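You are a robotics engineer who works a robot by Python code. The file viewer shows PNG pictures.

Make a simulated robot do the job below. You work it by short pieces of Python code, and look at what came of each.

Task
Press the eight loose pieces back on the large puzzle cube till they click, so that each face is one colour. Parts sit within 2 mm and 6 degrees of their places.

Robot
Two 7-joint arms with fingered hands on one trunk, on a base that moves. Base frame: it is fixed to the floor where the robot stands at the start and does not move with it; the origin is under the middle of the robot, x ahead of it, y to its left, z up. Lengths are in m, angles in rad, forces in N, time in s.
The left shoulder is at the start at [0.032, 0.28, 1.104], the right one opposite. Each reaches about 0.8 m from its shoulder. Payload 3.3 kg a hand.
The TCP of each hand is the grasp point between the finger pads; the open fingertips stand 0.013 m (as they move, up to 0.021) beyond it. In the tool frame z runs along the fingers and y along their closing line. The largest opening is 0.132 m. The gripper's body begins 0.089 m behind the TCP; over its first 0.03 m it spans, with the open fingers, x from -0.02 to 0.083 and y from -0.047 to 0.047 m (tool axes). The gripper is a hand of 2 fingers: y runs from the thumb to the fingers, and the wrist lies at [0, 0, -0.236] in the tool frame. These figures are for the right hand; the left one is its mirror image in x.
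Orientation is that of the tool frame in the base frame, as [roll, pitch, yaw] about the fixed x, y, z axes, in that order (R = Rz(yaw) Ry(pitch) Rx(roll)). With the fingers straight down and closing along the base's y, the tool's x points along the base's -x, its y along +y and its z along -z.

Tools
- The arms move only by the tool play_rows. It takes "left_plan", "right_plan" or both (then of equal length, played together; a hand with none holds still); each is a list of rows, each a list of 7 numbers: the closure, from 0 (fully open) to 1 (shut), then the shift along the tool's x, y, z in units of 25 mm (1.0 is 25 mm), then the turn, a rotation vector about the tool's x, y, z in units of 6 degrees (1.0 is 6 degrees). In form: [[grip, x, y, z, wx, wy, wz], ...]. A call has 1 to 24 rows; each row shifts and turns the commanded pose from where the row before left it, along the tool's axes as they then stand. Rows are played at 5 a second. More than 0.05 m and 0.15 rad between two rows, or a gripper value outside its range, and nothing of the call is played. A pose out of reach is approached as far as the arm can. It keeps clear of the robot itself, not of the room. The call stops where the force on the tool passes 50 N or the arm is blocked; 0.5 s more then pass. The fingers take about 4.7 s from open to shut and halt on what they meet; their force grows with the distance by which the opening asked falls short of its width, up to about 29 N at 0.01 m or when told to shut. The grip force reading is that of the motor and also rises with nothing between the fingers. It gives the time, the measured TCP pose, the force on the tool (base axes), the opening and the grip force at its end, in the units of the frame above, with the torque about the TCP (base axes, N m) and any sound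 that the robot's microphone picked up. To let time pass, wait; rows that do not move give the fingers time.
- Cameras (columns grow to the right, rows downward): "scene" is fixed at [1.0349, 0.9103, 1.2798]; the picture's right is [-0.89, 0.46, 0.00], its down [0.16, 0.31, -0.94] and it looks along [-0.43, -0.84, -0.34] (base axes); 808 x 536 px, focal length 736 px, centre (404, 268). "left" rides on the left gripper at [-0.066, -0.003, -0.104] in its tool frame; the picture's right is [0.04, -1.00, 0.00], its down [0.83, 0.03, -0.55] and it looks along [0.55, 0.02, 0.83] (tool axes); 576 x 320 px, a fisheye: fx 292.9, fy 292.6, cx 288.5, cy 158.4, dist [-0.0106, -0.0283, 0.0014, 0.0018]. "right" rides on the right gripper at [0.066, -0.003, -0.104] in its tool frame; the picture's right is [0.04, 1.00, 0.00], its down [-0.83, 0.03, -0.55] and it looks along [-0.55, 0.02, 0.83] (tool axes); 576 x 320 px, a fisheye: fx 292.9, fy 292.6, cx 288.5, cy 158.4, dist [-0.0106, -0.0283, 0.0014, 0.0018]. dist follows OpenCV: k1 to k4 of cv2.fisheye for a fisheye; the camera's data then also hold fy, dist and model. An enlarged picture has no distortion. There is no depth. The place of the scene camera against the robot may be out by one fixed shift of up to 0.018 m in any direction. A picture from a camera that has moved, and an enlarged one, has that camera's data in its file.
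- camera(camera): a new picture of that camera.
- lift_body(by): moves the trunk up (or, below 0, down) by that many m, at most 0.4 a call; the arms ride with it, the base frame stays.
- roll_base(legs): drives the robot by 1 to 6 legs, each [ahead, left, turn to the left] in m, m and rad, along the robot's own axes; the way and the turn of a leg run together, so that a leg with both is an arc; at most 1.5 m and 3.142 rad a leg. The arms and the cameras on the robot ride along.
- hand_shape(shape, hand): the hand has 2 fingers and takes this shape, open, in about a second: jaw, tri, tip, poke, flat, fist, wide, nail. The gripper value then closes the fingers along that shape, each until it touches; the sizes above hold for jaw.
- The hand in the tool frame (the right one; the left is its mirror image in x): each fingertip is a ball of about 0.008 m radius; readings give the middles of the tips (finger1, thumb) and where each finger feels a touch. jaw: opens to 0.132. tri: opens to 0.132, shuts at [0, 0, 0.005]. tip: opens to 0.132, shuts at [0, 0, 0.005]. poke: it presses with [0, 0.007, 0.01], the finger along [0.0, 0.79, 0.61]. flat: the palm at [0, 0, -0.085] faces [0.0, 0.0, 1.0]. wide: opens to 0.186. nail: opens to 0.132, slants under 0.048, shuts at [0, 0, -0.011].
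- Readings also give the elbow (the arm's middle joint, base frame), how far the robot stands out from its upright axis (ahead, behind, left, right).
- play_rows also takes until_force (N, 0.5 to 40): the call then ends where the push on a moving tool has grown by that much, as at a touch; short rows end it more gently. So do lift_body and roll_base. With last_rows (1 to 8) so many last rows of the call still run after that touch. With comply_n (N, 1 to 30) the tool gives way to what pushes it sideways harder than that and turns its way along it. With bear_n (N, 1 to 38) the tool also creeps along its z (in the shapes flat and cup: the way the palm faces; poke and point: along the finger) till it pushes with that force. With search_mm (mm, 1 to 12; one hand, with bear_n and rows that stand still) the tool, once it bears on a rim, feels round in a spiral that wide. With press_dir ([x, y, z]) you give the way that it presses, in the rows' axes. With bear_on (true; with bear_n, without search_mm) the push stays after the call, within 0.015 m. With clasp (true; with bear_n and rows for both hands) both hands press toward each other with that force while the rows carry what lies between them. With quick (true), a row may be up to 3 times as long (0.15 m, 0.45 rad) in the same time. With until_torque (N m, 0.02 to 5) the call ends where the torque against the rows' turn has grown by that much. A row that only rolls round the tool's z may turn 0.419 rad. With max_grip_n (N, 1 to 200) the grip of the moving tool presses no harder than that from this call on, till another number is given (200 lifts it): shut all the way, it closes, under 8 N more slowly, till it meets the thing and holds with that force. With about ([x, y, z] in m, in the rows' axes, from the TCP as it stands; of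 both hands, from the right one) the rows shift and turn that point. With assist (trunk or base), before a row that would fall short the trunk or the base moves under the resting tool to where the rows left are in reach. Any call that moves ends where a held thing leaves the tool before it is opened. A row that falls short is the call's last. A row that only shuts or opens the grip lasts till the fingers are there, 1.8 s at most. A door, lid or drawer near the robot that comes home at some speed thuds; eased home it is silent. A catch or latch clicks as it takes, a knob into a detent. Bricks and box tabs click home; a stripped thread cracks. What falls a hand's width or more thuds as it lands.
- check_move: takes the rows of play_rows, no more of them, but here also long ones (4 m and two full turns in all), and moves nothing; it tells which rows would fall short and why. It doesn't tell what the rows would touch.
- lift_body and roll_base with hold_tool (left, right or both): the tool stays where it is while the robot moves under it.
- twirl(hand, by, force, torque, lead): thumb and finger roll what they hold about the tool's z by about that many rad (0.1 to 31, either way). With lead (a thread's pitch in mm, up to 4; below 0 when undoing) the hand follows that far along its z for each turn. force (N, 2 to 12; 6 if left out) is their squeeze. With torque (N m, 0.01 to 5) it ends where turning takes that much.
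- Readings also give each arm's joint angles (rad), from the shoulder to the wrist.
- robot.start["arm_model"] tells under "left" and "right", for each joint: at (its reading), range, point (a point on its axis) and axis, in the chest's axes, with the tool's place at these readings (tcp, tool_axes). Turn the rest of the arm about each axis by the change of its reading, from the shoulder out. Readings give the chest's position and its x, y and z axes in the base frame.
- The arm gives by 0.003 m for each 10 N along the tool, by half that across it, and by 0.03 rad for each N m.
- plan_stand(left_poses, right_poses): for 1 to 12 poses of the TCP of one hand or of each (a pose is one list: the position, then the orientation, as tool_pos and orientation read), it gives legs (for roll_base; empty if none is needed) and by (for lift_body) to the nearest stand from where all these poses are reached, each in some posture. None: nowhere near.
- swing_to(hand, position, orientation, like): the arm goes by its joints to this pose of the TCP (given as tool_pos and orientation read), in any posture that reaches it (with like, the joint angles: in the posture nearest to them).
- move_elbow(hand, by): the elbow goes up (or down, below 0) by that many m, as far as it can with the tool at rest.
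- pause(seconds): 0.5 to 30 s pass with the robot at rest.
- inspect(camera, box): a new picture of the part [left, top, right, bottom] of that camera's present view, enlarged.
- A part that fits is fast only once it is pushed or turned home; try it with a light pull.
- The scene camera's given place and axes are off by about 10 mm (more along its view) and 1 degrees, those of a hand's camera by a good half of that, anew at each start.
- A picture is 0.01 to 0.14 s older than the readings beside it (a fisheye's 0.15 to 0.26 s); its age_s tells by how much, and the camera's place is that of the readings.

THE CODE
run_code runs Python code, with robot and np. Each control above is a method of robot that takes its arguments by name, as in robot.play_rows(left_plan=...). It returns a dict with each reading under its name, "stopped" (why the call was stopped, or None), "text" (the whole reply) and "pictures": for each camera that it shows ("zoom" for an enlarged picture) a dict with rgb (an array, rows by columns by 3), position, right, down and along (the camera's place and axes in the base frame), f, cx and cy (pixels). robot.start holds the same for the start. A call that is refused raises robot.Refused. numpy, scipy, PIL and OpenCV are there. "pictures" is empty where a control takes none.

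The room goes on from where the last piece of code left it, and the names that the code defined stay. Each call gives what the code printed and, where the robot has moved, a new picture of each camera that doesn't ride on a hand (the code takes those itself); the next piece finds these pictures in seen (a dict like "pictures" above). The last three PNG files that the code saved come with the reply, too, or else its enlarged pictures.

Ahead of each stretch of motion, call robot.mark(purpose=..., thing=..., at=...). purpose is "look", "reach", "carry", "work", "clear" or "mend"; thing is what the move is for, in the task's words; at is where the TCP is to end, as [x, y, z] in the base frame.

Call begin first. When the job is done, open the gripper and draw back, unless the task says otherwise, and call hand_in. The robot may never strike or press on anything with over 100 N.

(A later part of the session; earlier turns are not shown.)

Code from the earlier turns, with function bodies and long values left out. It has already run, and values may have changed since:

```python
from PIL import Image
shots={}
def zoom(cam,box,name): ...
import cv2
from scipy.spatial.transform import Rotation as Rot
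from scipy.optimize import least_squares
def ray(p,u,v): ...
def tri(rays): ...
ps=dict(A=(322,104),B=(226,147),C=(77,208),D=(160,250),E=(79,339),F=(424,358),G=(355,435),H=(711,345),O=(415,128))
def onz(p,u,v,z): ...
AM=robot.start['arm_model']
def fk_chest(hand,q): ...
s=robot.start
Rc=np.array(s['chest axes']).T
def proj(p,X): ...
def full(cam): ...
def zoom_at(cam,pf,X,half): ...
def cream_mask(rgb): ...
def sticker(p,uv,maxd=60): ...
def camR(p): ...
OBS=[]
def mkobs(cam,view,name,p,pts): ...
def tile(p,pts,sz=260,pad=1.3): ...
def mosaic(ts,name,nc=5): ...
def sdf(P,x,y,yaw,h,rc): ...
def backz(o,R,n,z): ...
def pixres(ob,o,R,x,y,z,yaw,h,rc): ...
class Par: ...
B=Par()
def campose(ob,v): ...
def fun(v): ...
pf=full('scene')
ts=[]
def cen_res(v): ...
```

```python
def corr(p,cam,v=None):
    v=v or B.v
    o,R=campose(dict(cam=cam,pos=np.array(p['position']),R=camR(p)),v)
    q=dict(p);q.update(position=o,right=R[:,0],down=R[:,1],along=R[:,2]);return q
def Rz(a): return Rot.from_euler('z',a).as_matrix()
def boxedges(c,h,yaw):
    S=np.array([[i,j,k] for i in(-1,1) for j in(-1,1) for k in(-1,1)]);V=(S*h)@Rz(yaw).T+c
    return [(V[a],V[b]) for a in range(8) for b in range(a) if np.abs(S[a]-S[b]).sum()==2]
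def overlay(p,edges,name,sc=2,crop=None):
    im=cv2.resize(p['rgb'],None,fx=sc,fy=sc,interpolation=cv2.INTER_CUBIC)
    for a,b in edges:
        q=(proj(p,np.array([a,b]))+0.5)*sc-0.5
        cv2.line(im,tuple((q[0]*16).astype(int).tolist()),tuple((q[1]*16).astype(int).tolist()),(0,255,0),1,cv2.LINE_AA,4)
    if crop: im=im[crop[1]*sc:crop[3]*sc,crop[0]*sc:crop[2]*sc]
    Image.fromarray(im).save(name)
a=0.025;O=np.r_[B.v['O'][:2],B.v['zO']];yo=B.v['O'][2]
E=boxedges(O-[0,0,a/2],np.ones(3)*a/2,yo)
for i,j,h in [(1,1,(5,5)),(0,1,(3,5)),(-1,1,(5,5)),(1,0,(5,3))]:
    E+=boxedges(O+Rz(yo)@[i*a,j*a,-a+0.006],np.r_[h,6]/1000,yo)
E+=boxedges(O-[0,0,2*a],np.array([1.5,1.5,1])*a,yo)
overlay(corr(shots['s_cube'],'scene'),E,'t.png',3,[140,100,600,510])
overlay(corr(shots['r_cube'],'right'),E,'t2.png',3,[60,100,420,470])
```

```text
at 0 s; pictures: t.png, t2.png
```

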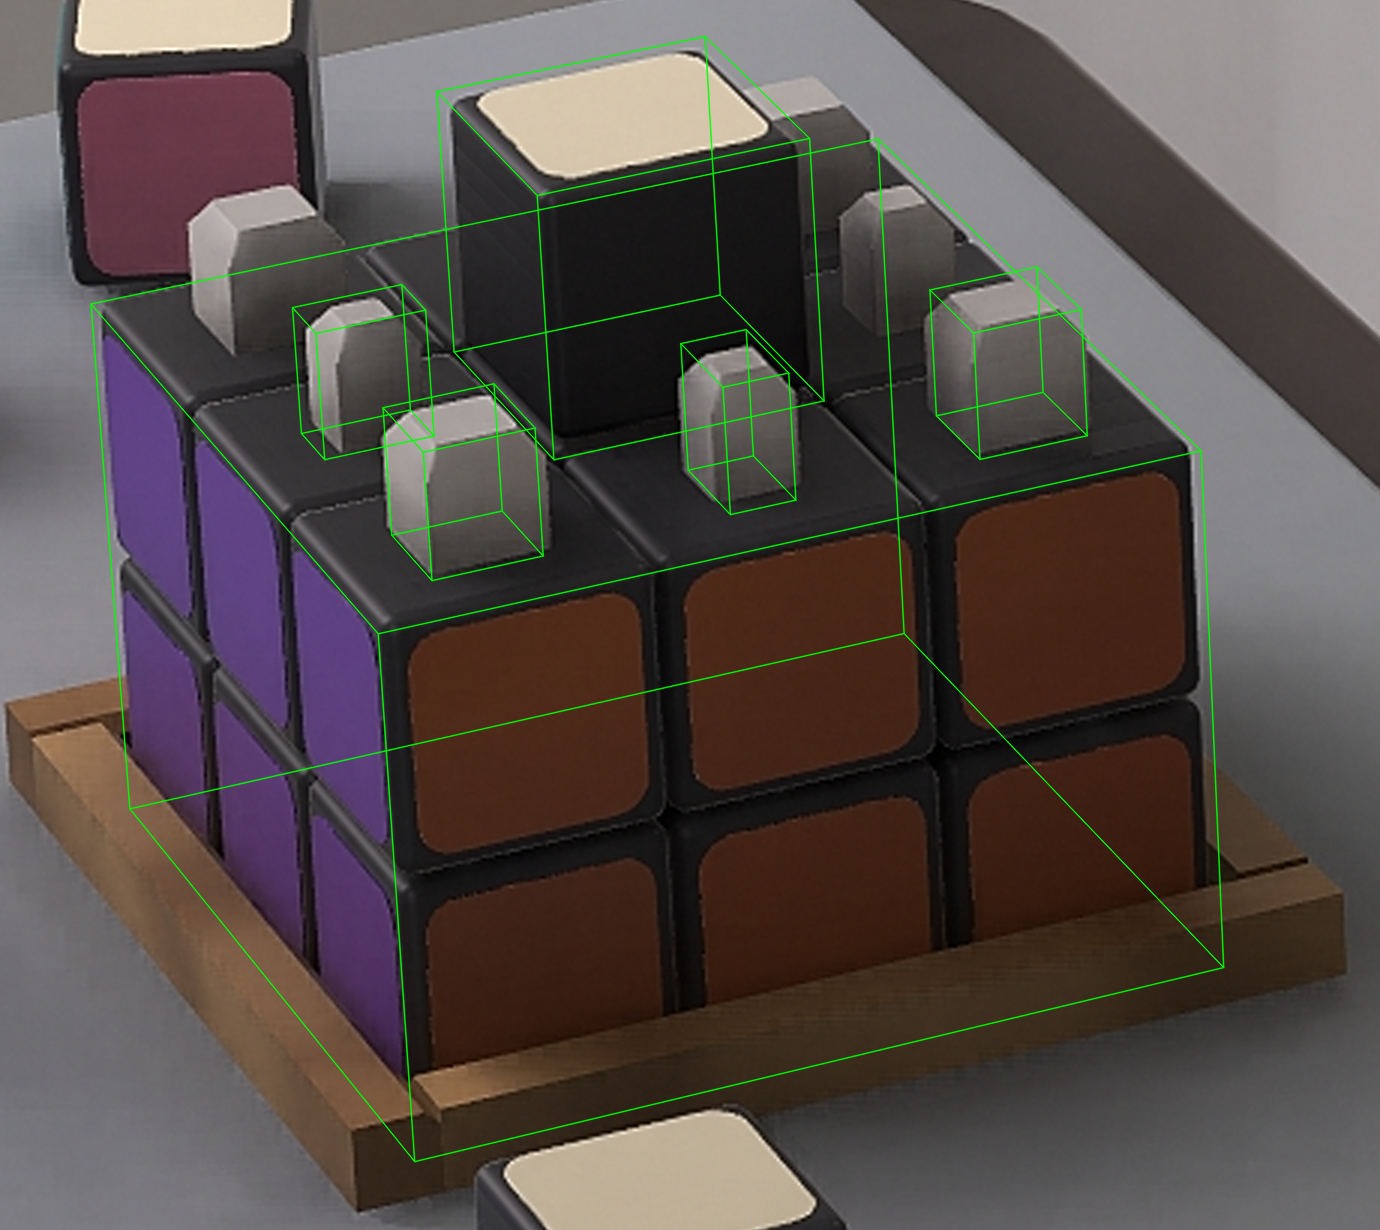

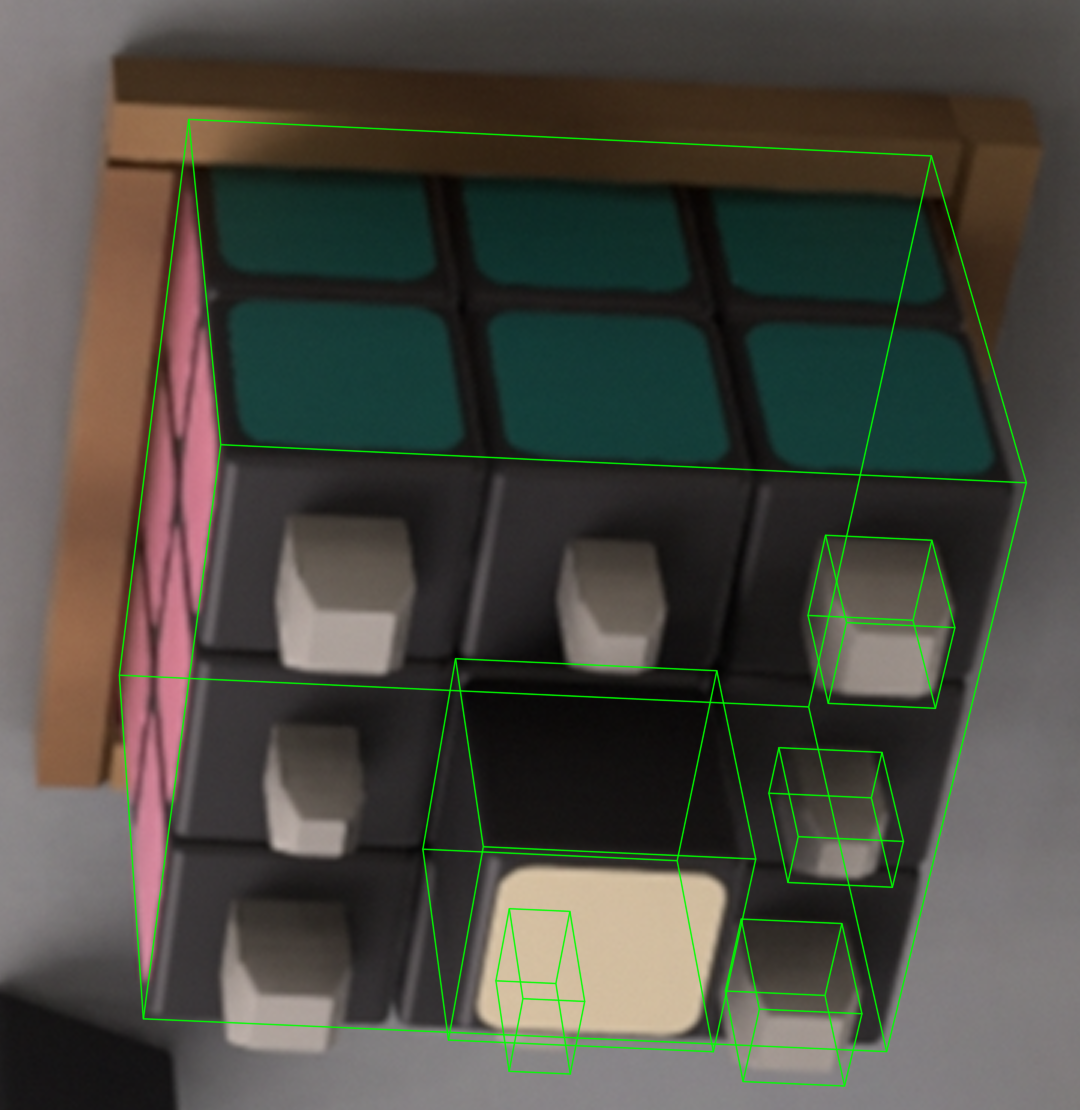

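```python
p=shots['l_body']
for uv in [(245,135),(130,143),(100,165),(91,200),(97,370),(110,410),(140,420),(370,137),(400,147),(414,175)]: print(uv,onz(p,*uv,0.22)[:2],onz(p,*uv,0.26)[:2])
def Rtool(psi): return Rz(psi)@np.diag([-1.,1,-1])
lo,hi=np.array(AM['right']['range']).T
def ik(pos,R,cpos,cR,q0):
    pt=cR.T@(pos-cpos);Rt=cR.T@R;mid=(lo+hi)/2;half=(hi-lo)/2
    def f(q):
        t,Rq,_=fk_chest('right',q)
        return np.r_[(t-pt)*100,Rot.from_matrix(Rq@Rt.T).as_rotvec()*30,0.3*((q-mid)/half)**4,0.03*(q-q0)]
    r=least_squares(f,np.clip(q0,lo+1e-3,hi-1e-3),bounds=(lo,hi),max_nfev=60)
    return r.x,np.linalg.norm(r.fun[:6]),np.minimum(r.x-lo,hi-r.x)
plan=[('F',89,-1,(1,0)),('H',87,179,(-1,0)),('G',173,-1,(1,1)),('B',-40,-1,(1,-1)),('A',-22,179,(-1,-1)),('E',90,-1,(-1,1)),('C',-16,-1,(0,-1)),('D',-24,179,(0,1))]
qs=np.array(s['right_joint angles'])
for st in [(0.27,0.08,0,0),(0.24,0.06,0.26,0),(0.24,0.06,0.26,-0.06),(0.22,0.04,0.45,0)]:
    cR=Rz(st[2])@Rc;cpos=Rz(st[2])@np.array(s['chest position'])+[st[0],st[1],st[3]]
    print(st)
    for k,p1,p2,(i,j) in plan:
        for pos,ps_ in ((np.r_[B.v[k][:2],0.755],p1),(O+[i*a,j*a,0.03],p2)):
            q0=qs.copy();q0[6]-=np.radians(ps_)
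            q,e,m=ik(pos,Rtool(np.radians(ps_)),cpos,cR,q0)
            if k in 'HEC' or e>0.1: print('  ',k,ps_,q.round(2),round(e,2),m.min().round(2))
```

```text
(245, 135) [0.2614 0.0164] [0.269  0.0225]
(130, 143) [0.2571 0.1801] [0.265  0.1792]
(100, 165) [0.2287 0.2253] [0.2378 0.2224]
(91, 200) [0.1789 0.2425] [0.1901 0.239 ]
(97, 370) [-0.1178  0.2566] [-0.0941  0.2524]
(110, 410) [-0.2044  0.2393] [-0.1769  0.2359]
(140, 420) [-0.2292  0.1849] [-0.2007  0.1838]
(370, 137) [ 0.2517 -0.1613] [ 0.2598 -0.1478]
(400, 147) [ 0.2364 -0.2065] [ 0.2452 -0.1911]
(414, 175) [ 0.1964 -0.2345] [ 0.2069 -0.2179]
(0.27, 0.08, 0, 0)
   H 87 [ 1.8  -0.2  -1.99  1.54 -1.13  0.18  0.23] 0.01 0.2
   H 179 [ 2.07  0.25 -2.06  1.87 -1.09  0.3  -1.54] 0.0 0.38
   G 173 [ 1.77 -0.4  -2.46  0.78 -0.86  0.71 -1.61] 0.93 0.0
   E 90 [ 1.65 -0.25 -2.57  0.47 -0.96  0.86 -0.56] 0.96 0.0
   E -1 [ 2.07  0.17 -2.05  1.82 -1.08  0.32  1.64] 0.0 0.38
   C -16 [ 1.72  0.2  -2.15  0.9  -1.17  0.41  1.04] 0.0 0.3
   C -1 [ 2.06  0.3  -2.09  1.78 -1.11  0.32  1.47] 0.0 0.36
(0.24, 0.06, 0.26, 0)
   H 87 [ 1.82  0.04 -2.04  1.72 -1.09  0.13  0.41] 0.0 0.38
   H 179 [ 2.11  0.52 -2.1   2.06 -1.13  0.23 -1.38] 0.0 0.33
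   E 90 [ 1.7   0.15 -2.19  0.75 -1.18  0.48 -0.63] 0.01 0.29
   E -1 [ 2.09  0.44 -2.09  2.01 -1.12  0.25  1.8 ] 0.0 0.35
   C -16 [ 1.78  0.61 -2.11  1.28 -1.17  0.25  1.22] 0.0 0.3
   C -1 [ 2.11  0.59 -2.13  1.99 -1.16  0.25  1.61] 0.0 0.31
(0.24, 0.06, 0.26, -0.06)
   H 87 [ 2.01  0.05 -2.02  1.79 -1.07  0.28  0.47] 0.0 0.39
   H 179 [ 2.29  0.52 -2.1   2.06 -1.15  0.42 -1.38] 0.0 0.32
   E 90 [ 1.87  0.16 -2.26  0.87 -1.19  0.59 -0.57] 0.01 0.27
   E -1 [ 2.27  0.44 -2.08  2.01 -1.13  0.43  1.8 ] 0.0 0.33
   C -16 [ 1.97  0.6  -2.2   1.35 -1.21  0.37  1.26] 0.0 0.26
   C -1 [ 2.3   0.57 -2.15  1.99 -1.18  0.43  1.61] 0.0 0.29
(0.22, 0.04, 0.45, 0)
   H 87 [ 1.83  0.22 -2.06  1.83 -1.09  0.08  0.52] 0.0 0.37
   H 179 [ 2.15  0.72 -2.14  2.19 -1.18  0.19 -1.28] 0.0 0.28
   E 90 [ 1.75  0.47 -2.12  1.07 -1.17  0.33 -0.49] 0.0 0.29
   E -1 [ 2.13  0.63 -2.12  2.14 -1.16  0.21  1.9 ] 0.0 0.3
   C -16 [ 1.82  0.89 -2.1   1.47 -1.2   0.16  1.3 ] 0.0 0.27
   C -1 [ 2.16  0.81 -2.18  2.12 -1.21  0.2   1.71] 0.0 0.25
at 0 s; pictures: none, as the robot has not moved
```

```python
robot.mark(purpose="reach",thing="the loose pieces and the puzzle cube",at=[0.62,0.07,1.05])
r=robot.roll_base(legs=[[0.215,0,0.45]]);print(r['text'])
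last=r
pf=full('right');Image.fromarray(pf['rgb']).resize((1152,640),Image.LANCZOS).save('t.png')
```

```text
t: 2.5
left_tool_pos: [0.4712, 0.3587, 1.061]
left_orientation: [3.14, -0.003, -2.686]
left_contact_force: [0.1, -0.1, 0.4]
left_torque: [0.02, -0.01, 0.0]
left_grip_width: 0.1318
left_grip_force: 0.1
left_shape: jaw
left_fingertips: [[-0.0001, 0.0743, 0.005], [0.0002, -0.0751, 0.005]]
left_joint angles: [2.571, 0.19, -1.995, 1.524, -1.463, 0.923, -1.962]
left_elbow: [0.261, 0.4196, 1.332]
right_tool_pos: [0.6135, 0.07, 1.0495]
right_orientation: [3.139, -0.003, -2.687]
right_contact_force: [-0.6, 0.0, -0.5]
right_torque: [-0.02, 0.01, -0.03]
right_grip_width: 0.1319
right_grip_force: 0.0
right_shape: jaw
right_fingertips: [[0.0001, 0.074, 0.0053], [-0.0006, -0.0738, 0.0045]]
right_joint angles: [2.529, 0.199, -1.958, 1.543, -1.463, 0.878, 1.213]
right_elbow: [0.5425, -0.1357, 1.3296]
trunk travel left (down, up): [-0.386, 0.375]
robot x, y, heading: [0.2045, 0.0447, 0.451]
stands out: [0.468, 0.298, 0.377, 0.379]
chest position: [0.2197, 0.0532, 1.1043]
chest axes: [[0.8971, 0.4373, -0.0622], [-0.4382, 0.8989, 0.0], [0.0559, 0.0273, 0.9981]]
at 3 s; pictures: scene, t.png
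```

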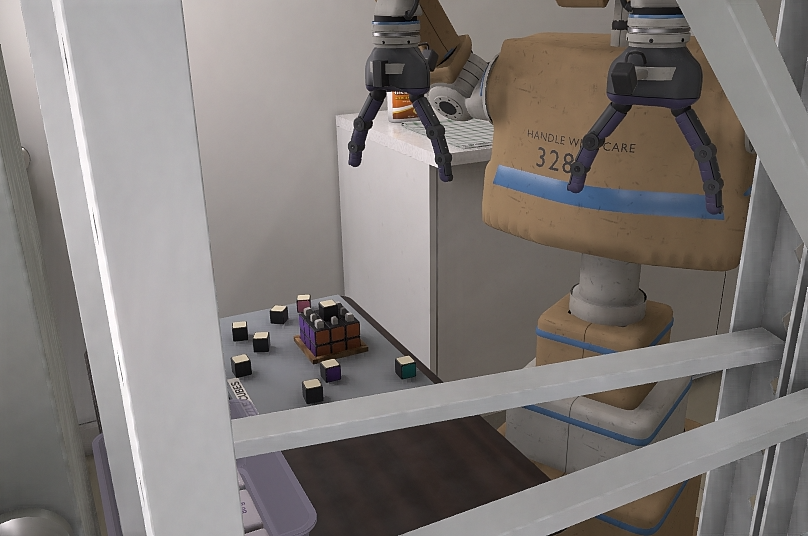

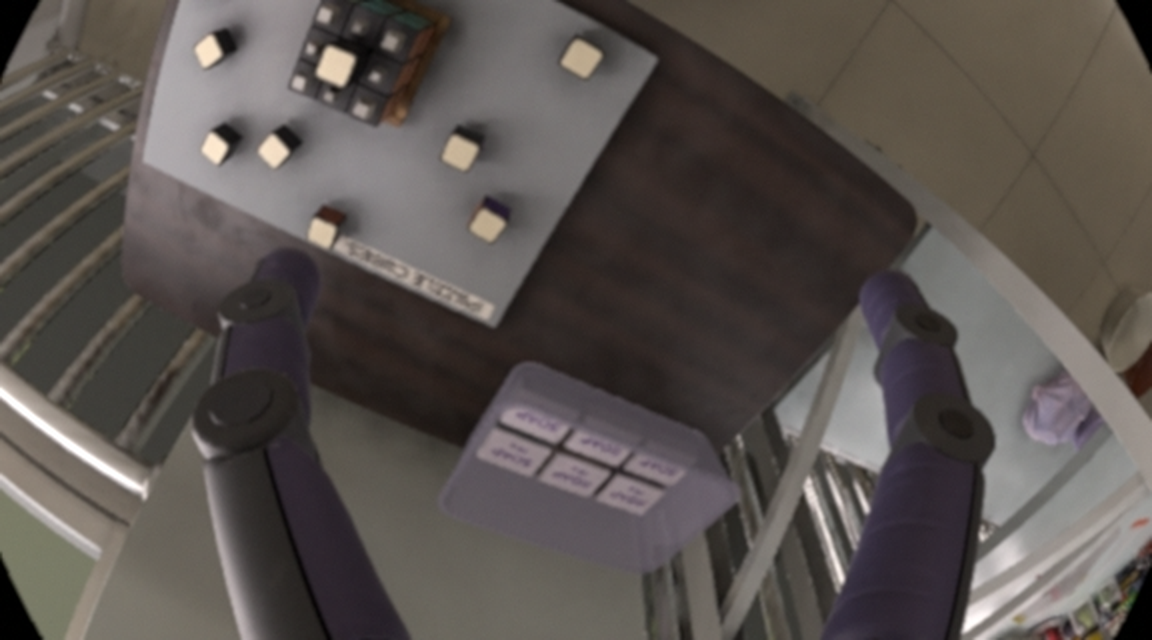

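```python
def tool(r): return np.array(r['right_tool_pos']),Rot.from_euler('xyz',r['right_orientation']).as_matrix()
for rr,pp in ((robot.start,shots['r_all']),(last,pf)):
    t,R=tool(rr);print(R.T@(pp['position']-t),Rot.from_matrix(R.T@camR(pp)).as_rotvec())
VIEWS={0:robot.start}
def top(k,v=None):
    v=v or B.v
    return np.r_[v[k][:2],v['zO' if k[0]=='O' else 'z']]
def observe(view,names,cam='right',show=True,maxd=90):
    pf=full(cam);pc=corr(pf,cam);ts=[];new=[];H,W=pf['rgb'].shape[:2]
    for k in names:
        X=top(k);u,v=proj(pc,X)[0];dist=np.linalg.norm(X-pc['position']);rad=0.015/dist*pf['f']
        if not(rad<u<W-rad and rad<v<H-rad): continue
        p=zoom_at(cam,pc,X,max(46,int(rad*1.6)))
        pts=sticker(p,proj(corr(p,cam),X)[0],maxd)
        if pts is None or len(pts)<30: print('miss',k);continue
        ob=mkobs(cam,view,k,p,pts);o,R=campose(ob,B.v)
        f=lambda x:pixres(ob,o,R,x[0],x[1],x[3],x[2],*B.v['st'])
        P=backz(o,R,ob['n'],X[2]);c=(P.max(0)+P.min(0))/2
        rr=least_squares(f,np.r_[c[:2],B.v[k][2],X[2]],x_scale=[1e-3,1e-3,1e-2,1e-3]);e=np.std(rr.fun)
        if e>1.0: print('bad',k,round(e,2));continue
        new.append(ob);ts.append(tile(p,pts))
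    if show and ts: mosaic(ts,'tiles.png')
    if ('v',view) not in B.v: B.add(('v',view),np.zeros(6),np.array([.0004]*3+[.0015]*3))
    VIEWS[view]=last;OBS.extend(new);print('seen',[o['name'] for o in new])
    return pf
def campose(ob,v):
    c=v['c_'+ob['cam']]
    o=ob['pos']+ob['R']@c[:3];R=ob['R']@Rot.from_rotvec(c[3:]).as_matrix()
    if ob['cam']!='scene' and ('v',ob.get('view')) in v:
        d=v[('v',ob['view'])];o=o+d[:3];R=Rot.from_rotvec(d[3:]).as_matrix()@R
    return o,R
B.add(('v',0),np.zeros(6),np.array([.002,.002,.0005,.0015,.0015,.003]))
pf=observe(1,'ABCDEFGHO')
def refit(pr_=True):
    B.solve(lambda v:fun(v)/1.0);print('rms',np.std(fun(B.v)))
    if pr_:
        for k in B.v: print(k,B.v[k],B.sd[k])
refit()
```

```text
[ 0.0658 -0.0021 -0.1023] [-0.4658 -0.448   1.4812]
[ 0.0659 -0.0018 -0.1042] [-0.4639 -0.4498  1.4814]
seen ['B', 'C', 'D', 'E', 'F', 'G', 'H', 'O']
rms 0.23472655337772702
A [ 0.6539 -0.2219 -0.3849] [0.0045 0.0049 0.0085]
B [ 0.7076 -0.1981 -0.6986] [0.0046 0.0048 0.0081]
C [ 0.7835 -0.1679 -0.283 ] [0.0049 0.0049 0.0076]
D [ 0.7646 -0.1129 -0.419 ] [0.0047 0.0046 0.0077]
E [ 0.8146 -0.0523  0.0018] [0.0049 0.0045 0.0072]
F [ 0.704   0.0255 -0.018 ] [0.0042 0.0039 0.007 ]
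G [ 0.7477  0.0676 -0.118 ] [0.0043 0.0039 0.0069]
H [ 0.6041  0.0699 -0.0599] [0.0037 0.0035 0.0067]
O [ 0.6659 -0.0703 -0.0185] [0.0042 0.0042 0.0068]
z [0.7556] [0.0049]
zO [0.8053] [0.0047]
st [0.0105 0.0032] [0.0001 0.0001]
bias [0.1745 0.0903] [0.0713 0.0648]
c_scene [ 0.0017  0.0141 -0.0029 -0.0188 -0.001   0.0168] [0.0061 0.0041 0.0075 0.0003 0.0049 0.0018]
c_right [ 0.0001 -0.0003 -0.0014 -0.0035  0.0018 -0.0006] [0.0037 0.0035 0.0037 0.0012 0.0031 0.0044]
('v', 0) [ 0.0002  0.0004  0.0013 -0.0002  0.0006 -0.0001] [0.0017 0.0017 0.0004 0.0011 0.0011 0.0014]
('v', 1) [-0.     -0.     -0.0009  0.0006 -0.0005  0.0001] [0.0004 0.0004 0.0003 0.0011 0.0011 0.0013]
at 3 s; pictures: tiles.png
```

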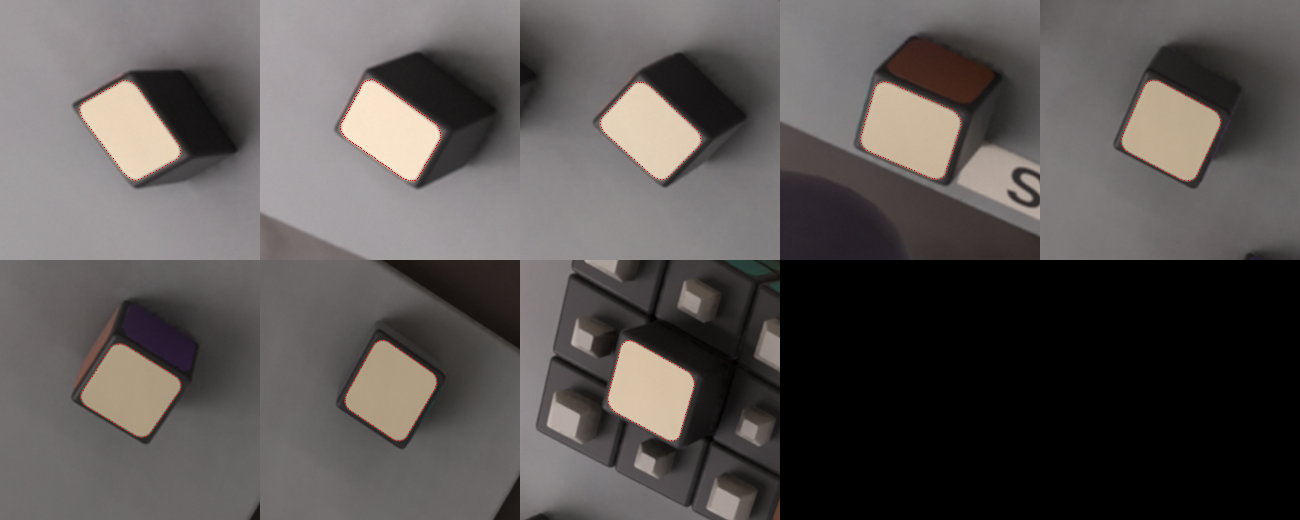

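```python
T_TC=np.array([0.066,-0.003,-0.104]);R_TC=Rot.from_rotvec([-0.4648,-0.4489,1.4813]).as_matrix()
def toolv(view,v):
    t,R=tool(VIEWS[view] if view in VIEWS else last)
    if ('v',view) in v:
        d=v[('v',view)];t=t+d[:3];R=Rot.from_rotvec(d[3:]).as_matrix()@R
    return t,R
def mount(v):
    c=v['c_right'];return T_TC+c[:3],R_TC@Rot.from_rotvec(c[3:]).as_matrix()
def campose(ob,v):
    if ob['cam']=='scene':
        c=v['c_scene'];return ob['pos']+ob['R']@c[:3],ob['R']@Rot.from_rotvec(c[3:]).as_matrix()
    t,R=toolv(ob.get('view'),v);tc,Rc_=mount(v)
    return t+R@tc,R@Rc_
refit()
def circle3(c,r,o,n=40):
    d=c-o;L=np.linalg.norm(d);d/=L;u=np.cross(d,[0.1,0.2,1]);u/=np.linalg.norm(u);w=np.cross(d,u)
    P=[c-d*r*r/L+r*np.sqrt(1-r*r/L/L)*(u*np.cos(t)+w*np.sin(t)) for t in np.linspace(0,2*np.pi,n+1)]
    return list(zip(P[:-1:2],P[1::2]))
def tips(r):
    t,R=tool(r);return [t+R@np.array(x) for x in r['right_fingertips']]
def showtips(name='t.png'):
    ims=[]
    for cam in('right','scene'):
        pc=corr(full(cam),cam)
        for c in tips(last):
            p=corr(zoom_at(cam,pc,c,46),cam);u,v=proj(p,c)[0].astype(int);hh=170 if cam=='right' else 85
            overlay(p,circle3(c,0.008,p['position']),'tmp.jpg',3,[max(u-hh,0),max(v-hh,0),u+hh,v+hh])
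            ims.append(np.array(Image.open('tmp.jpg').resize((500,500))))
    mosaic(ims,name,2)
showtips()
```

```text
rms 0.2325375859109474
A [ 0.6543 -0.2234 -0.3852] [0.0045 0.0049 0.0085]
B [ 0.7081 -0.1996 -0.6989] [0.0047 0.0048 0.0081]
C [ 0.784  -0.1694 -0.2832] [0.0049 0.0049 0.0076]
D [ 0.7651 -0.1143 -0.4192] [0.0047 0.0046 0.0077]
E [ 0.8151 -0.0537  0.0016] [0.0049 0.0045 0.0072]
F [ 0.7045  0.0242 -0.0182] [0.0042 0.0039 0.007 ]
G [ 0.7481  0.0663 -0.1182] [0.0043 0.0039 0.0069]
H [ 0.6045  0.0688 -0.0602] [0.0037 0.0035 0.0067]
O [ 0.6663 -0.0715 -0.0187] [0.0042 0.0042 0.0068]
z [0.7556] [0.0049]
zO [0.8055] [0.0047]
st [0.0105 0.0032] [0.0001 0.0001]
bias [0.1786 0.094 ] [0.0713 0.0648]
c_scene [ 0.001   0.0136 -0.0028 -0.0188 -0.0011  0.0171] [0.0061 0.0041 0.0075 0.0003 0.0049 0.0018]
c_right [ 0.0008  0.0002 -0.001  -0.0031  0.001  -0.0003] [0.0034 0.0037 0.0038 0.0012 0.0031 0.0044]
('v', 0) [0.0003 0.0003 0.0004 0.0009 0.0006 0.0004] [0.0017 0.0017 0.0004 0.0011 0.0011 0.0014]
('v', 1) [-0.     -0.     -0.0002 -0.0004 -0.001  -0.0001] [0.0004 0.0004 0.0003 0.0011 0.0011 0.0013]
at 3 s; pictures: t.png
```

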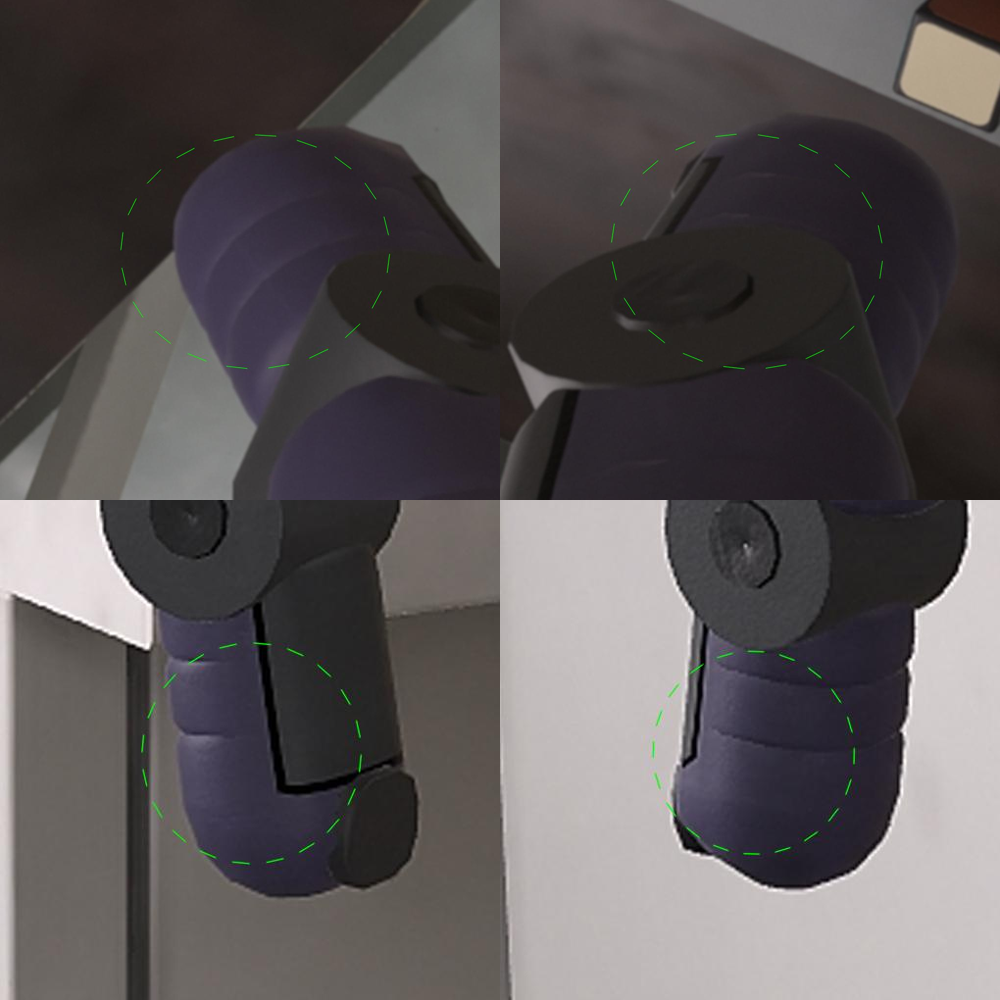

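```python
TIPOBS=[]
offs=iter([(35,-3.5),(46,-9),(13.6,11.2),(12.6,10)])
for cam in('right','scene'):
    pc=corr(full(cam),cam)
    for c,loc in zip(tips(last),last['right_fingertips']):
        p=zoom_at(cam,pc,c,46);uv=proj(corr(p,cam),c)[0]+next(offs)
        ob=mkobs(cam,1,'tip',p,uv[None]);ob['loc']=np.array(loc);TIPOBS.append(ob)
fun0=fun
def tipres(v):
    out=[]
    for ob in TIPOBS:
        o,R=campose(ob,v);t,Rt=toolv(ob['view'],v);c=(t+Rt@ob['loc']-o)@R
        out.append((c[:2]-ob['n'][0,:2]*c[2])/0.0007)
    return np.concatenate(out)
def refit(pr_=True):
    B.solve(lambda v:np.r_[fun0(v),tipres(v)]);print('rms',np.std(fun0(B.v)),tipres(B.v))
    if pr_:
        for k in B.v: print(k,B.v[k],B.sd[k])
refit()
from scipy.spatial.transform import Slerp
from scipy.interpolate import CubicSpline
def psi_of(R): return np.arctan2(-R[0,1],R[1,1])
def wrap_psi(x): return (x+1.9)%(2*np.pi)-1.9
def rows_from(poses,grips,start=None):
    t,R=start or tool(last);rows=[]
    grips=np.broadcast_to(grips,len(poses))
    for (t2,R2),g in zip(poses,grips):
        rows.append([float(g)]+(R.T@(t2-t)/0.025).tolist()+(Rot.from_matrix(R.T@R2).as_rotvec()/np.radians(6)).tolist());t,R=t2,R2
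    return rows
def ease(n,ramp=2):
    w=np.minimum(1,np.minimum(np.arange(1,n+1),np.arange(n,0,-1))/(ramp+1));return np.cumsum(w)/w.sum()
def bez(P,u):
    P=[np.array(p,float) for p in P]
    while len(P)>1:P=[(1-u)*p+u*q for p,q in zip(P[:-1],P[1:])]
    return P[0]
def path(ctrl,psi,n,start=None):
    t,R=start or tool(last);p0=wrap_psi(psi_of(R))
    return [(bez([t]+list(ctrl),u),Rtool(p0+(psi-p0)*u)) for u in ease(n)]
def brief(r):
    t,R=tool(r)
    print('stop',r['stopped'],'| t',r['t'],'pos',t,'psi',round(np.degrees(wrap_psi(psi_of(R))),2),'z',R[:2,2],'F',r['right_contact_force'],'T',r['right_torque'],'w',r['right_grip_width'],'gf',r['right_grip_force'],'tips',r['right_fingertips'],'q',r['right_joint angles'])
    known=('t:','left_','right_tool','right_orient','right_contact_force:','right_torque:','right_grip_','right_shape','right_fingertips','right_joint','right_elbow','trunk travel','robot x','stands out','chest')
    for l in r['text'].split('\n'):
        if not l.startswith(known): print('   >>',l)
def play(rows,**kw):
    global last
    last=robot.play_rows(right_plan=rows,**kw);brief(last);return last
def G(w): return 1-w/0.132
tgt=top('F')+[0,0,0.06];psiF=B.v['F'][2]+np.pi/2
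rows=rows_from(path([tgt+[0,0,0.1],tgt],psiF,16),G(0.046))
print(np.array(rows).round(2));print(robot.check_move(right_plan=rows)['text'])
```

```text
rms 0.23251746239512422 [-0.7405 -0.415   0.121   0.4706  0.3088 -0.2172  0.1622 -0.2818]
A [ 0.6559 -0.2273 -0.3854] [0.0012 0.0013 0.0077]
B [ 0.7097 -0.2034 -0.6991] [0.0012 0.0013 0.0073]
C [ 0.7858 -0.1732 -0.2835] [0.0013 0.0014 0.0067]
D [ 0.7668 -0.1181 -0.4195] [0.0011 0.0012 0.0068]
E [ 0.8168 -0.0574  0.0014] [0.0012 0.0011 0.0062]
F [ 0.7062  0.0206 -0.0185] [0.0008 0.0008 0.006 ]
G [ 0.7499  0.0627 -0.1184] [0.0009 0.0008 0.0058]
H [ 0.6061  0.0652 -0.0605] [0.0006 0.0006 0.0056]
O [ 0.6679 -0.0753 -0.019 ] [0.0008 0.0009 0.0058]
z [0.7568] [0.0014]
zO [0.8067] [0.0012]
st [0.0105 0.0032] [0.     0.0001]
bias [0.179  0.0945] [0.0713 0.0648]
c_scene [-0.0022  0.0115 -0.0021 -0.0188 -0.0009  0.0172] [0.0036 0.0008 0.0041 0.0002 0.0035 0.0013]
c_right [ 0.0009 -0.0037 -0.0026 -0.003   0.0007 -0.0002] [0.0005 0.0005 0.0006 0.0012 0.0023 0.0031]
('v', 0) [0.0016 0.0005 0.0004 0.001  0.0006 0.0003] [0.0014 0.0012 0.0004 0.0011 0.0011 0.0014]
('v', 1) [-0.0001 -0.     -0.0002 -0.0004 -0.0009 -0.0002] [0.0004 0.0004 0.0003 0.0011 0.0011 0.0013]
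[[ 0.65 -0.12 -0.16  0.25  0.03 -0.03 -0.25]
 [ 0.65 -0.22 -0.31  0.5   0.    0.   -0.5 ]
 [ 0.65 -0.28 -0.46  0.74  0.    0.   -0.75]
 [ 0.65 -0.22 -0.44  0.72  0.    0.   -0.75]
 [ 0.65 -0.17 -0.42  0.71  0.    0.   -0.75]
 [ 0.65 -0.13 -0.39  0.7   0.    0.   -0.75]
 [ 0.65 -0.08 -0.35  0.68  0.    0.   -0.75]
 [ 0.65 -0.05 -0.32  0.67  0.    0.   -0.75]
 [ 0.65 -0.02 -0.28  0.66  0.    0.   -0.75]
 [ 0.65  0.   -0.24  0.64  0.    0.   -0.75]
 [ 0.65  0.02 -0.19  0.63  0.    0.   -0.75]
 [ 0.65  0.02 -0.15  0.62  0.    0.   -0.75]
 [ 0.65  0.03 -0.1   0.6   0.    0.   -0.75]
 [ 0.65  0.02 -0.06  0.59  0.    0.   -0.75]
 [ 0.65  0.01 -0.02  0.39  0.    0.   -0.5 ]
 [ 0.65  0.   -0.    0.19  0.    0.   -0.25]]
every row is in reach
right fingertips at the last pose, as now bent (base frame): [[0.632, 0.021, 0.813], [0.78, 0.018, 0.813]]
at 3 s; pictures: scene, 062_zoom.png, 064_zoom.png, 065_zoom.png
```

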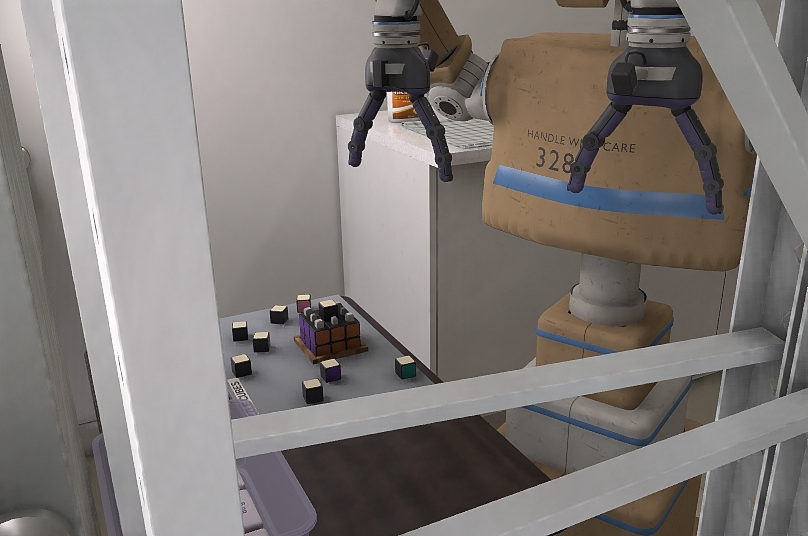

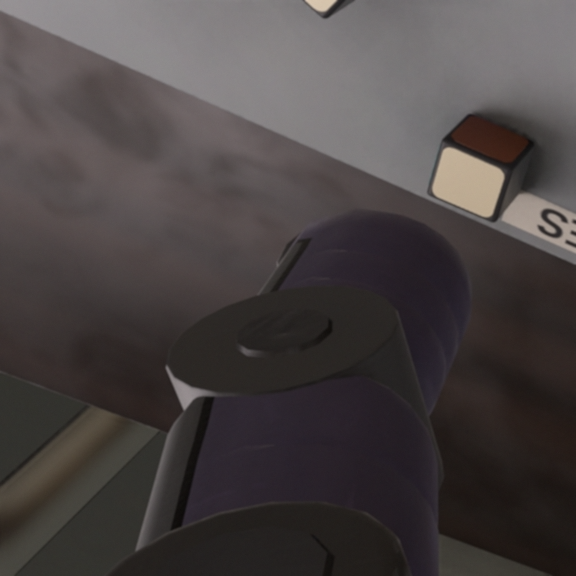

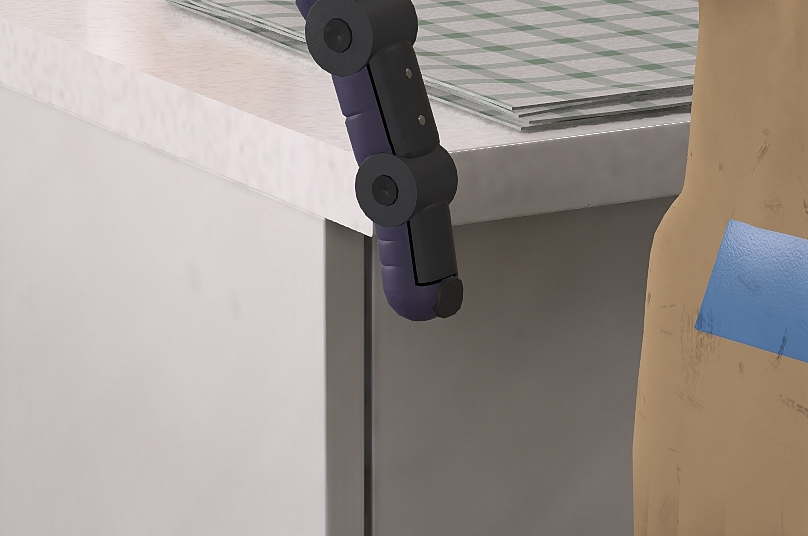

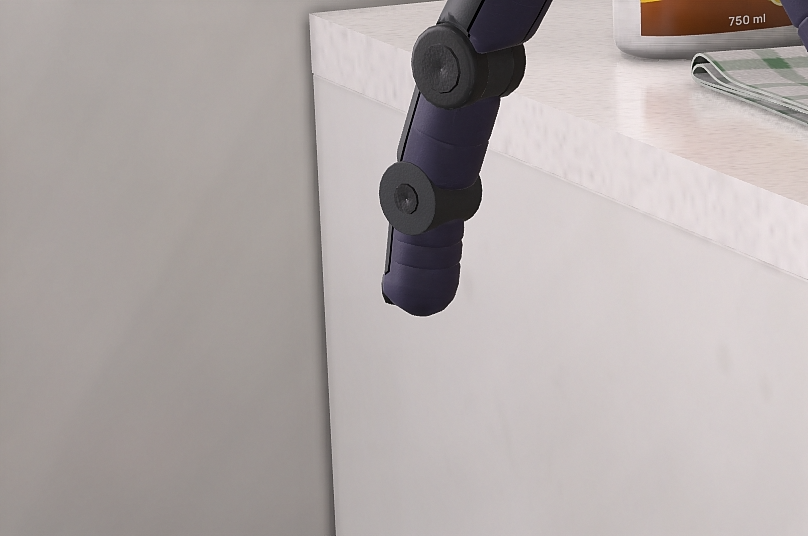

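```python
robot.mark(purpose="reach",thing="the purple edge piece",at=(top('F')+[0,0,0.001]).tolist())
tgt=top('F')+[0,0,0.05]
play(rows_from(path([tgt+[0,0,0.1],tgt],psiF,16),G(0.044)))
pf=observe(2,'ABCDEFGHO');Image.fromarray(pf['rgb']).resize((1152,640),Image.LANCZOS).save('t2.png')
refit();showtips()
```

```text
stop None | t 7.0 pos [0.705  0.0194 0.8079] psi 88.61 z [ 0.0076 -0.0012] F [0.7, 0.9, 0.1] T [-0.01, 0.02, -0.03] w 0.0443 gf 0.1 tips [[0.0002, 0.03, 0.005], [-0.0008, -0.03, 0.0043]] q [2.023, 0.408, -2.211, 1.632, -1.075, 0.321, 0.096]
   >> right joints allow a turn about the tool's z of: [2.967, -3.142]
bad G 11.22
bad H 9.98
seen ['F']
rms 0.23294207331610794 [-0.3947 -0.1457  1.032   1.0889  0.3654 -0.1621  0.0589 -0.14  ]
A [ 0.6548 -0.2285 -0.3873] [0.0011 0.0007 0.0075]
B [ 0.7087 -0.2047 -0.701 ] [0.001  0.0007 0.0071]
C [ 0.7849 -0.1746 -0.2853] [0.0009 0.0007 0.0065]
D [ 0.766  -0.1193 -0.4213] [0.0008 0.0006 0.0066]
E [ 0.8162 -0.0587 -0.0005] [0.0006 0.0007 0.0059]
F [ 0.7056  0.0196 -0.0203] [0.0004 0.0005 0.0041]
G [ 0.7494  0.0617 -0.1203] [0.0004 0.0005 0.0056]
H [ 0.6055  0.0645 -0.0624] [0.0004 0.0005 0.0054]
O [ 0.6671 -0.0763 -0.0209] [0.0006 0.0005 0.0055]
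z [0.7563] [0.0007]
zO [0.8063] [0.0006]
st [0.0105 0.0032] [0.     0.0001]
bias [0.1966 0.11  ] [0.0685 0.0624]
c_scene [-0.0036  0.0116 -0.002  -0.0187  0.0007  0.0179] [0.0032 0.0006 0.002  0.0002 0.0032 0.0012]
c_right [ 0.0013 -0.004  -0.0028 -0.0024 -0.0002  0.0013] [0.0005 0.0005 0.0005 0.0012 0.0021 0.0029]
('v', 0) [0.0007 0.0003 0.0003 0.0009 0.0002 0.0003] [0.001  0.001  0.0003 0.0011 0.0011 0.0013]
('v', 1) [-0.0004 -0.0001 -0.0004 -0.0004 -0.0009 -0.0004] [0.0003 0.0003 0.0003 0.0011 0.0011 0.0013]
('v', 2) [ 0.0003  0.0001  0.0002 -0.0003  0.0001 -0.    ] [0.0004 0.0003 0.0004 0.0014 0.0015 0.0014]
at 7 s; pictures: scene, tiles.png, t2.png, t.png
```

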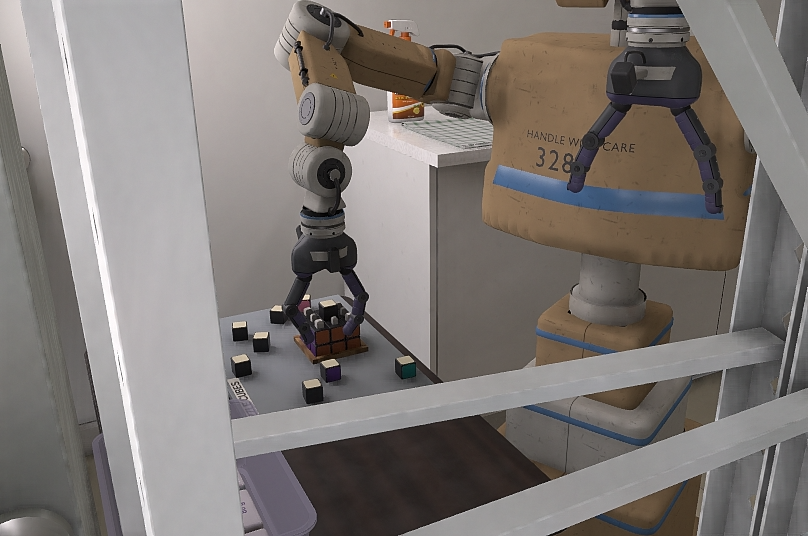

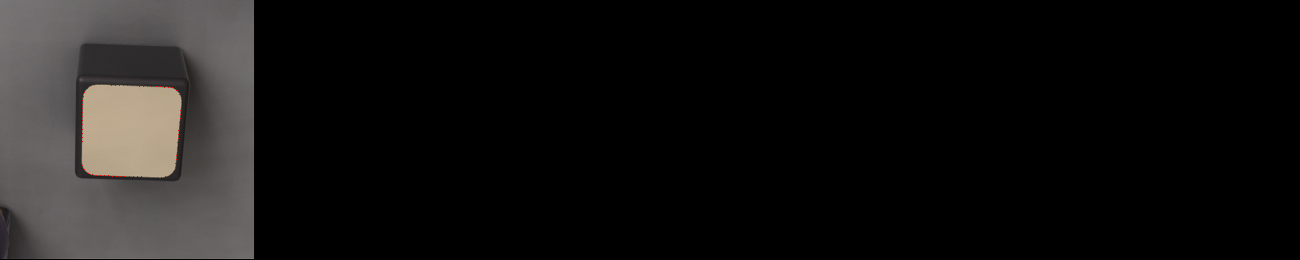

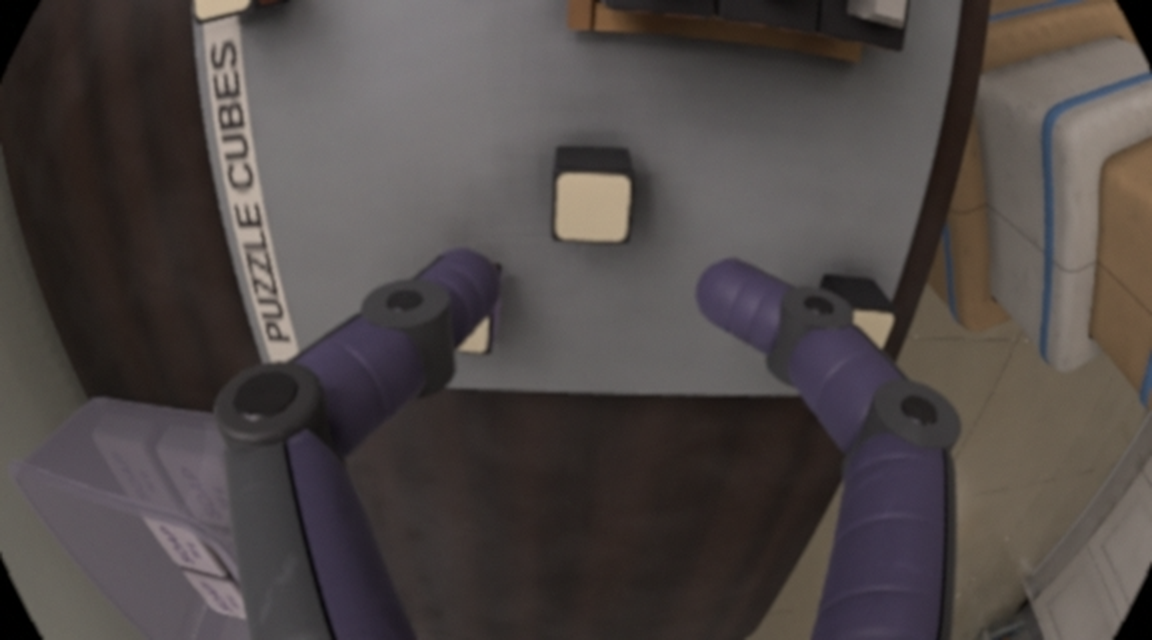

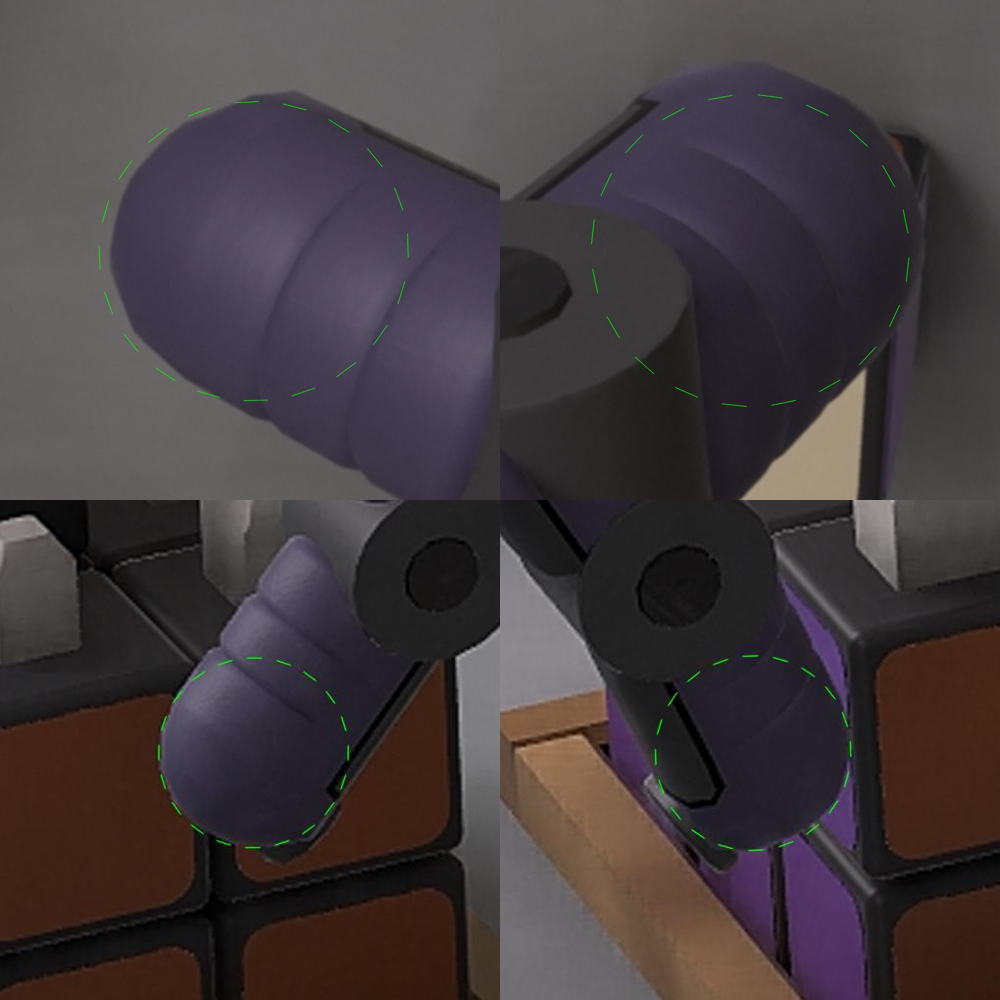

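```python
tgt=top('F')+[0,0,0.0015];psiF=B.v['F'][2]+np.pi/2;print(tgt,np.degrees(psiF))
play(rows_from(path([tgt],psiF,5),G(0.044)))
pf=observe(3,'FGH');Image.fromarray(pf['rgb']).resize((1152,640),Image.LANCZOS).save('t2.png')
refit()
t,R=toolv(3,B.v);print('F in tool',R.T@(top('F')-t))
def sview(X,name='s.png',half=45):
    pc=corr(full('scene'),'scene');p=zoom_at('scene',pc,X,half);Image.fromarray(p['rgb']).resize((1212,804),Image.BICUBIC).save(name);return p
sview(top('F'));
```

```text
[0.7056 0.0196 0.7578] 88.83924541472439
stop None | t 8.4 pos [0.7065 0.0186 0.7579] psi 89.13 z [-0.0066 -0.0009] F [-0.7, 0.7, -0.5] T [-0.02, 0.02, -0.03] w 0.0443 gf 0.0 tips [[0.0002, 0.03, 0.005], [-0.0008, -0.03, 0.0043]] q [1.876, 0.408, -2.189, 1.562, -1.052, 0.232, 0.042]
   >> right joints allow a turn about the tool's z of: [3.142, -3.142]
bad G 8.2
miss H
seen ['F']
rms 0.23229771805107147 [-0.385  -0.3663  1.3285  1.0783  0.3347 -0.3614  0.3254 -0.2393]
A [ 0.6547 -0.2295 -0.3884] [0.001  0.0006 0.0074]
B [ 0.7088 -0.2057 -0.7021] [0.001  0.0006 0.007 ]
C [ 0.7852 -0.1756 -0.2863] [0.0009 0.0006 0.0064]
D [ 0.7663 -0.1201 -0.4224] [0.0007 0.0006 0.0066]
E [ 0.8167 -0.0594 -0.0016] [0.0006 0.0006 0.0059]
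F [ 0.7059  0.0192 -0.0213] [0.0004 0.0004 0.0038]
G [ 0.7499  0.0614 -0.1214] [0.0004 0.0005 0.0055]
H [ 0.6056  0.0643 -0.0636] [0.0004 0.0005 0.0053]
O [ 0.6673 -0.0768 -0.0219] [0.0006 0.0004 0.0055]
z [0.7555] [0.0006]
zO [0.8056] [0.0005]
st [0.0105 0.0032] [0. 0.]
bias [0.1787 0.0942] [0.0679 0.0619]
c_scene [-0.0048  0.012  -0.0043 -0.0186  0.0016  0.0183] [0.0031 0.0005 0.0017 0.0002 0.0032 0.0011]
c_right [ 0.0012 -0.004  -0.003  -0.0016 -0.0008  0.0022] [0.0004 0.0005 0.0005 0.0011 0.002  0.0028]
('v', 0) [-0.0001 -0.0001  0.0004  0.0008 -0.0004  0.0002] [0.0009 0.001  0.0003 0.001  0.001  0.0013]
('v', 1) [-0.0003 -0.0002 -0.0004 -0.0003 -0.0014 -0.0004] [0.0003 0.0003 0.0003 0.001  0.001  0.0013]
('v', 2) [ 0.0006 -0.0004 -0.0003 -0.0008 -0.0001  0.    ] [0.0003 0.0003 0.0003 0.0014 0.0015 0.0014]
('v', 3) [-0.0003  0.0007  0.0005 -0.0007  0.0004 -0.    ] [0.0003 0.0003 0.0003 0.0014 0.0014 0.0014]
F in tool [0.     0.0003 0.0029]
at 8 s; pictures: scene, tiles.png, t2.png, s.png
```

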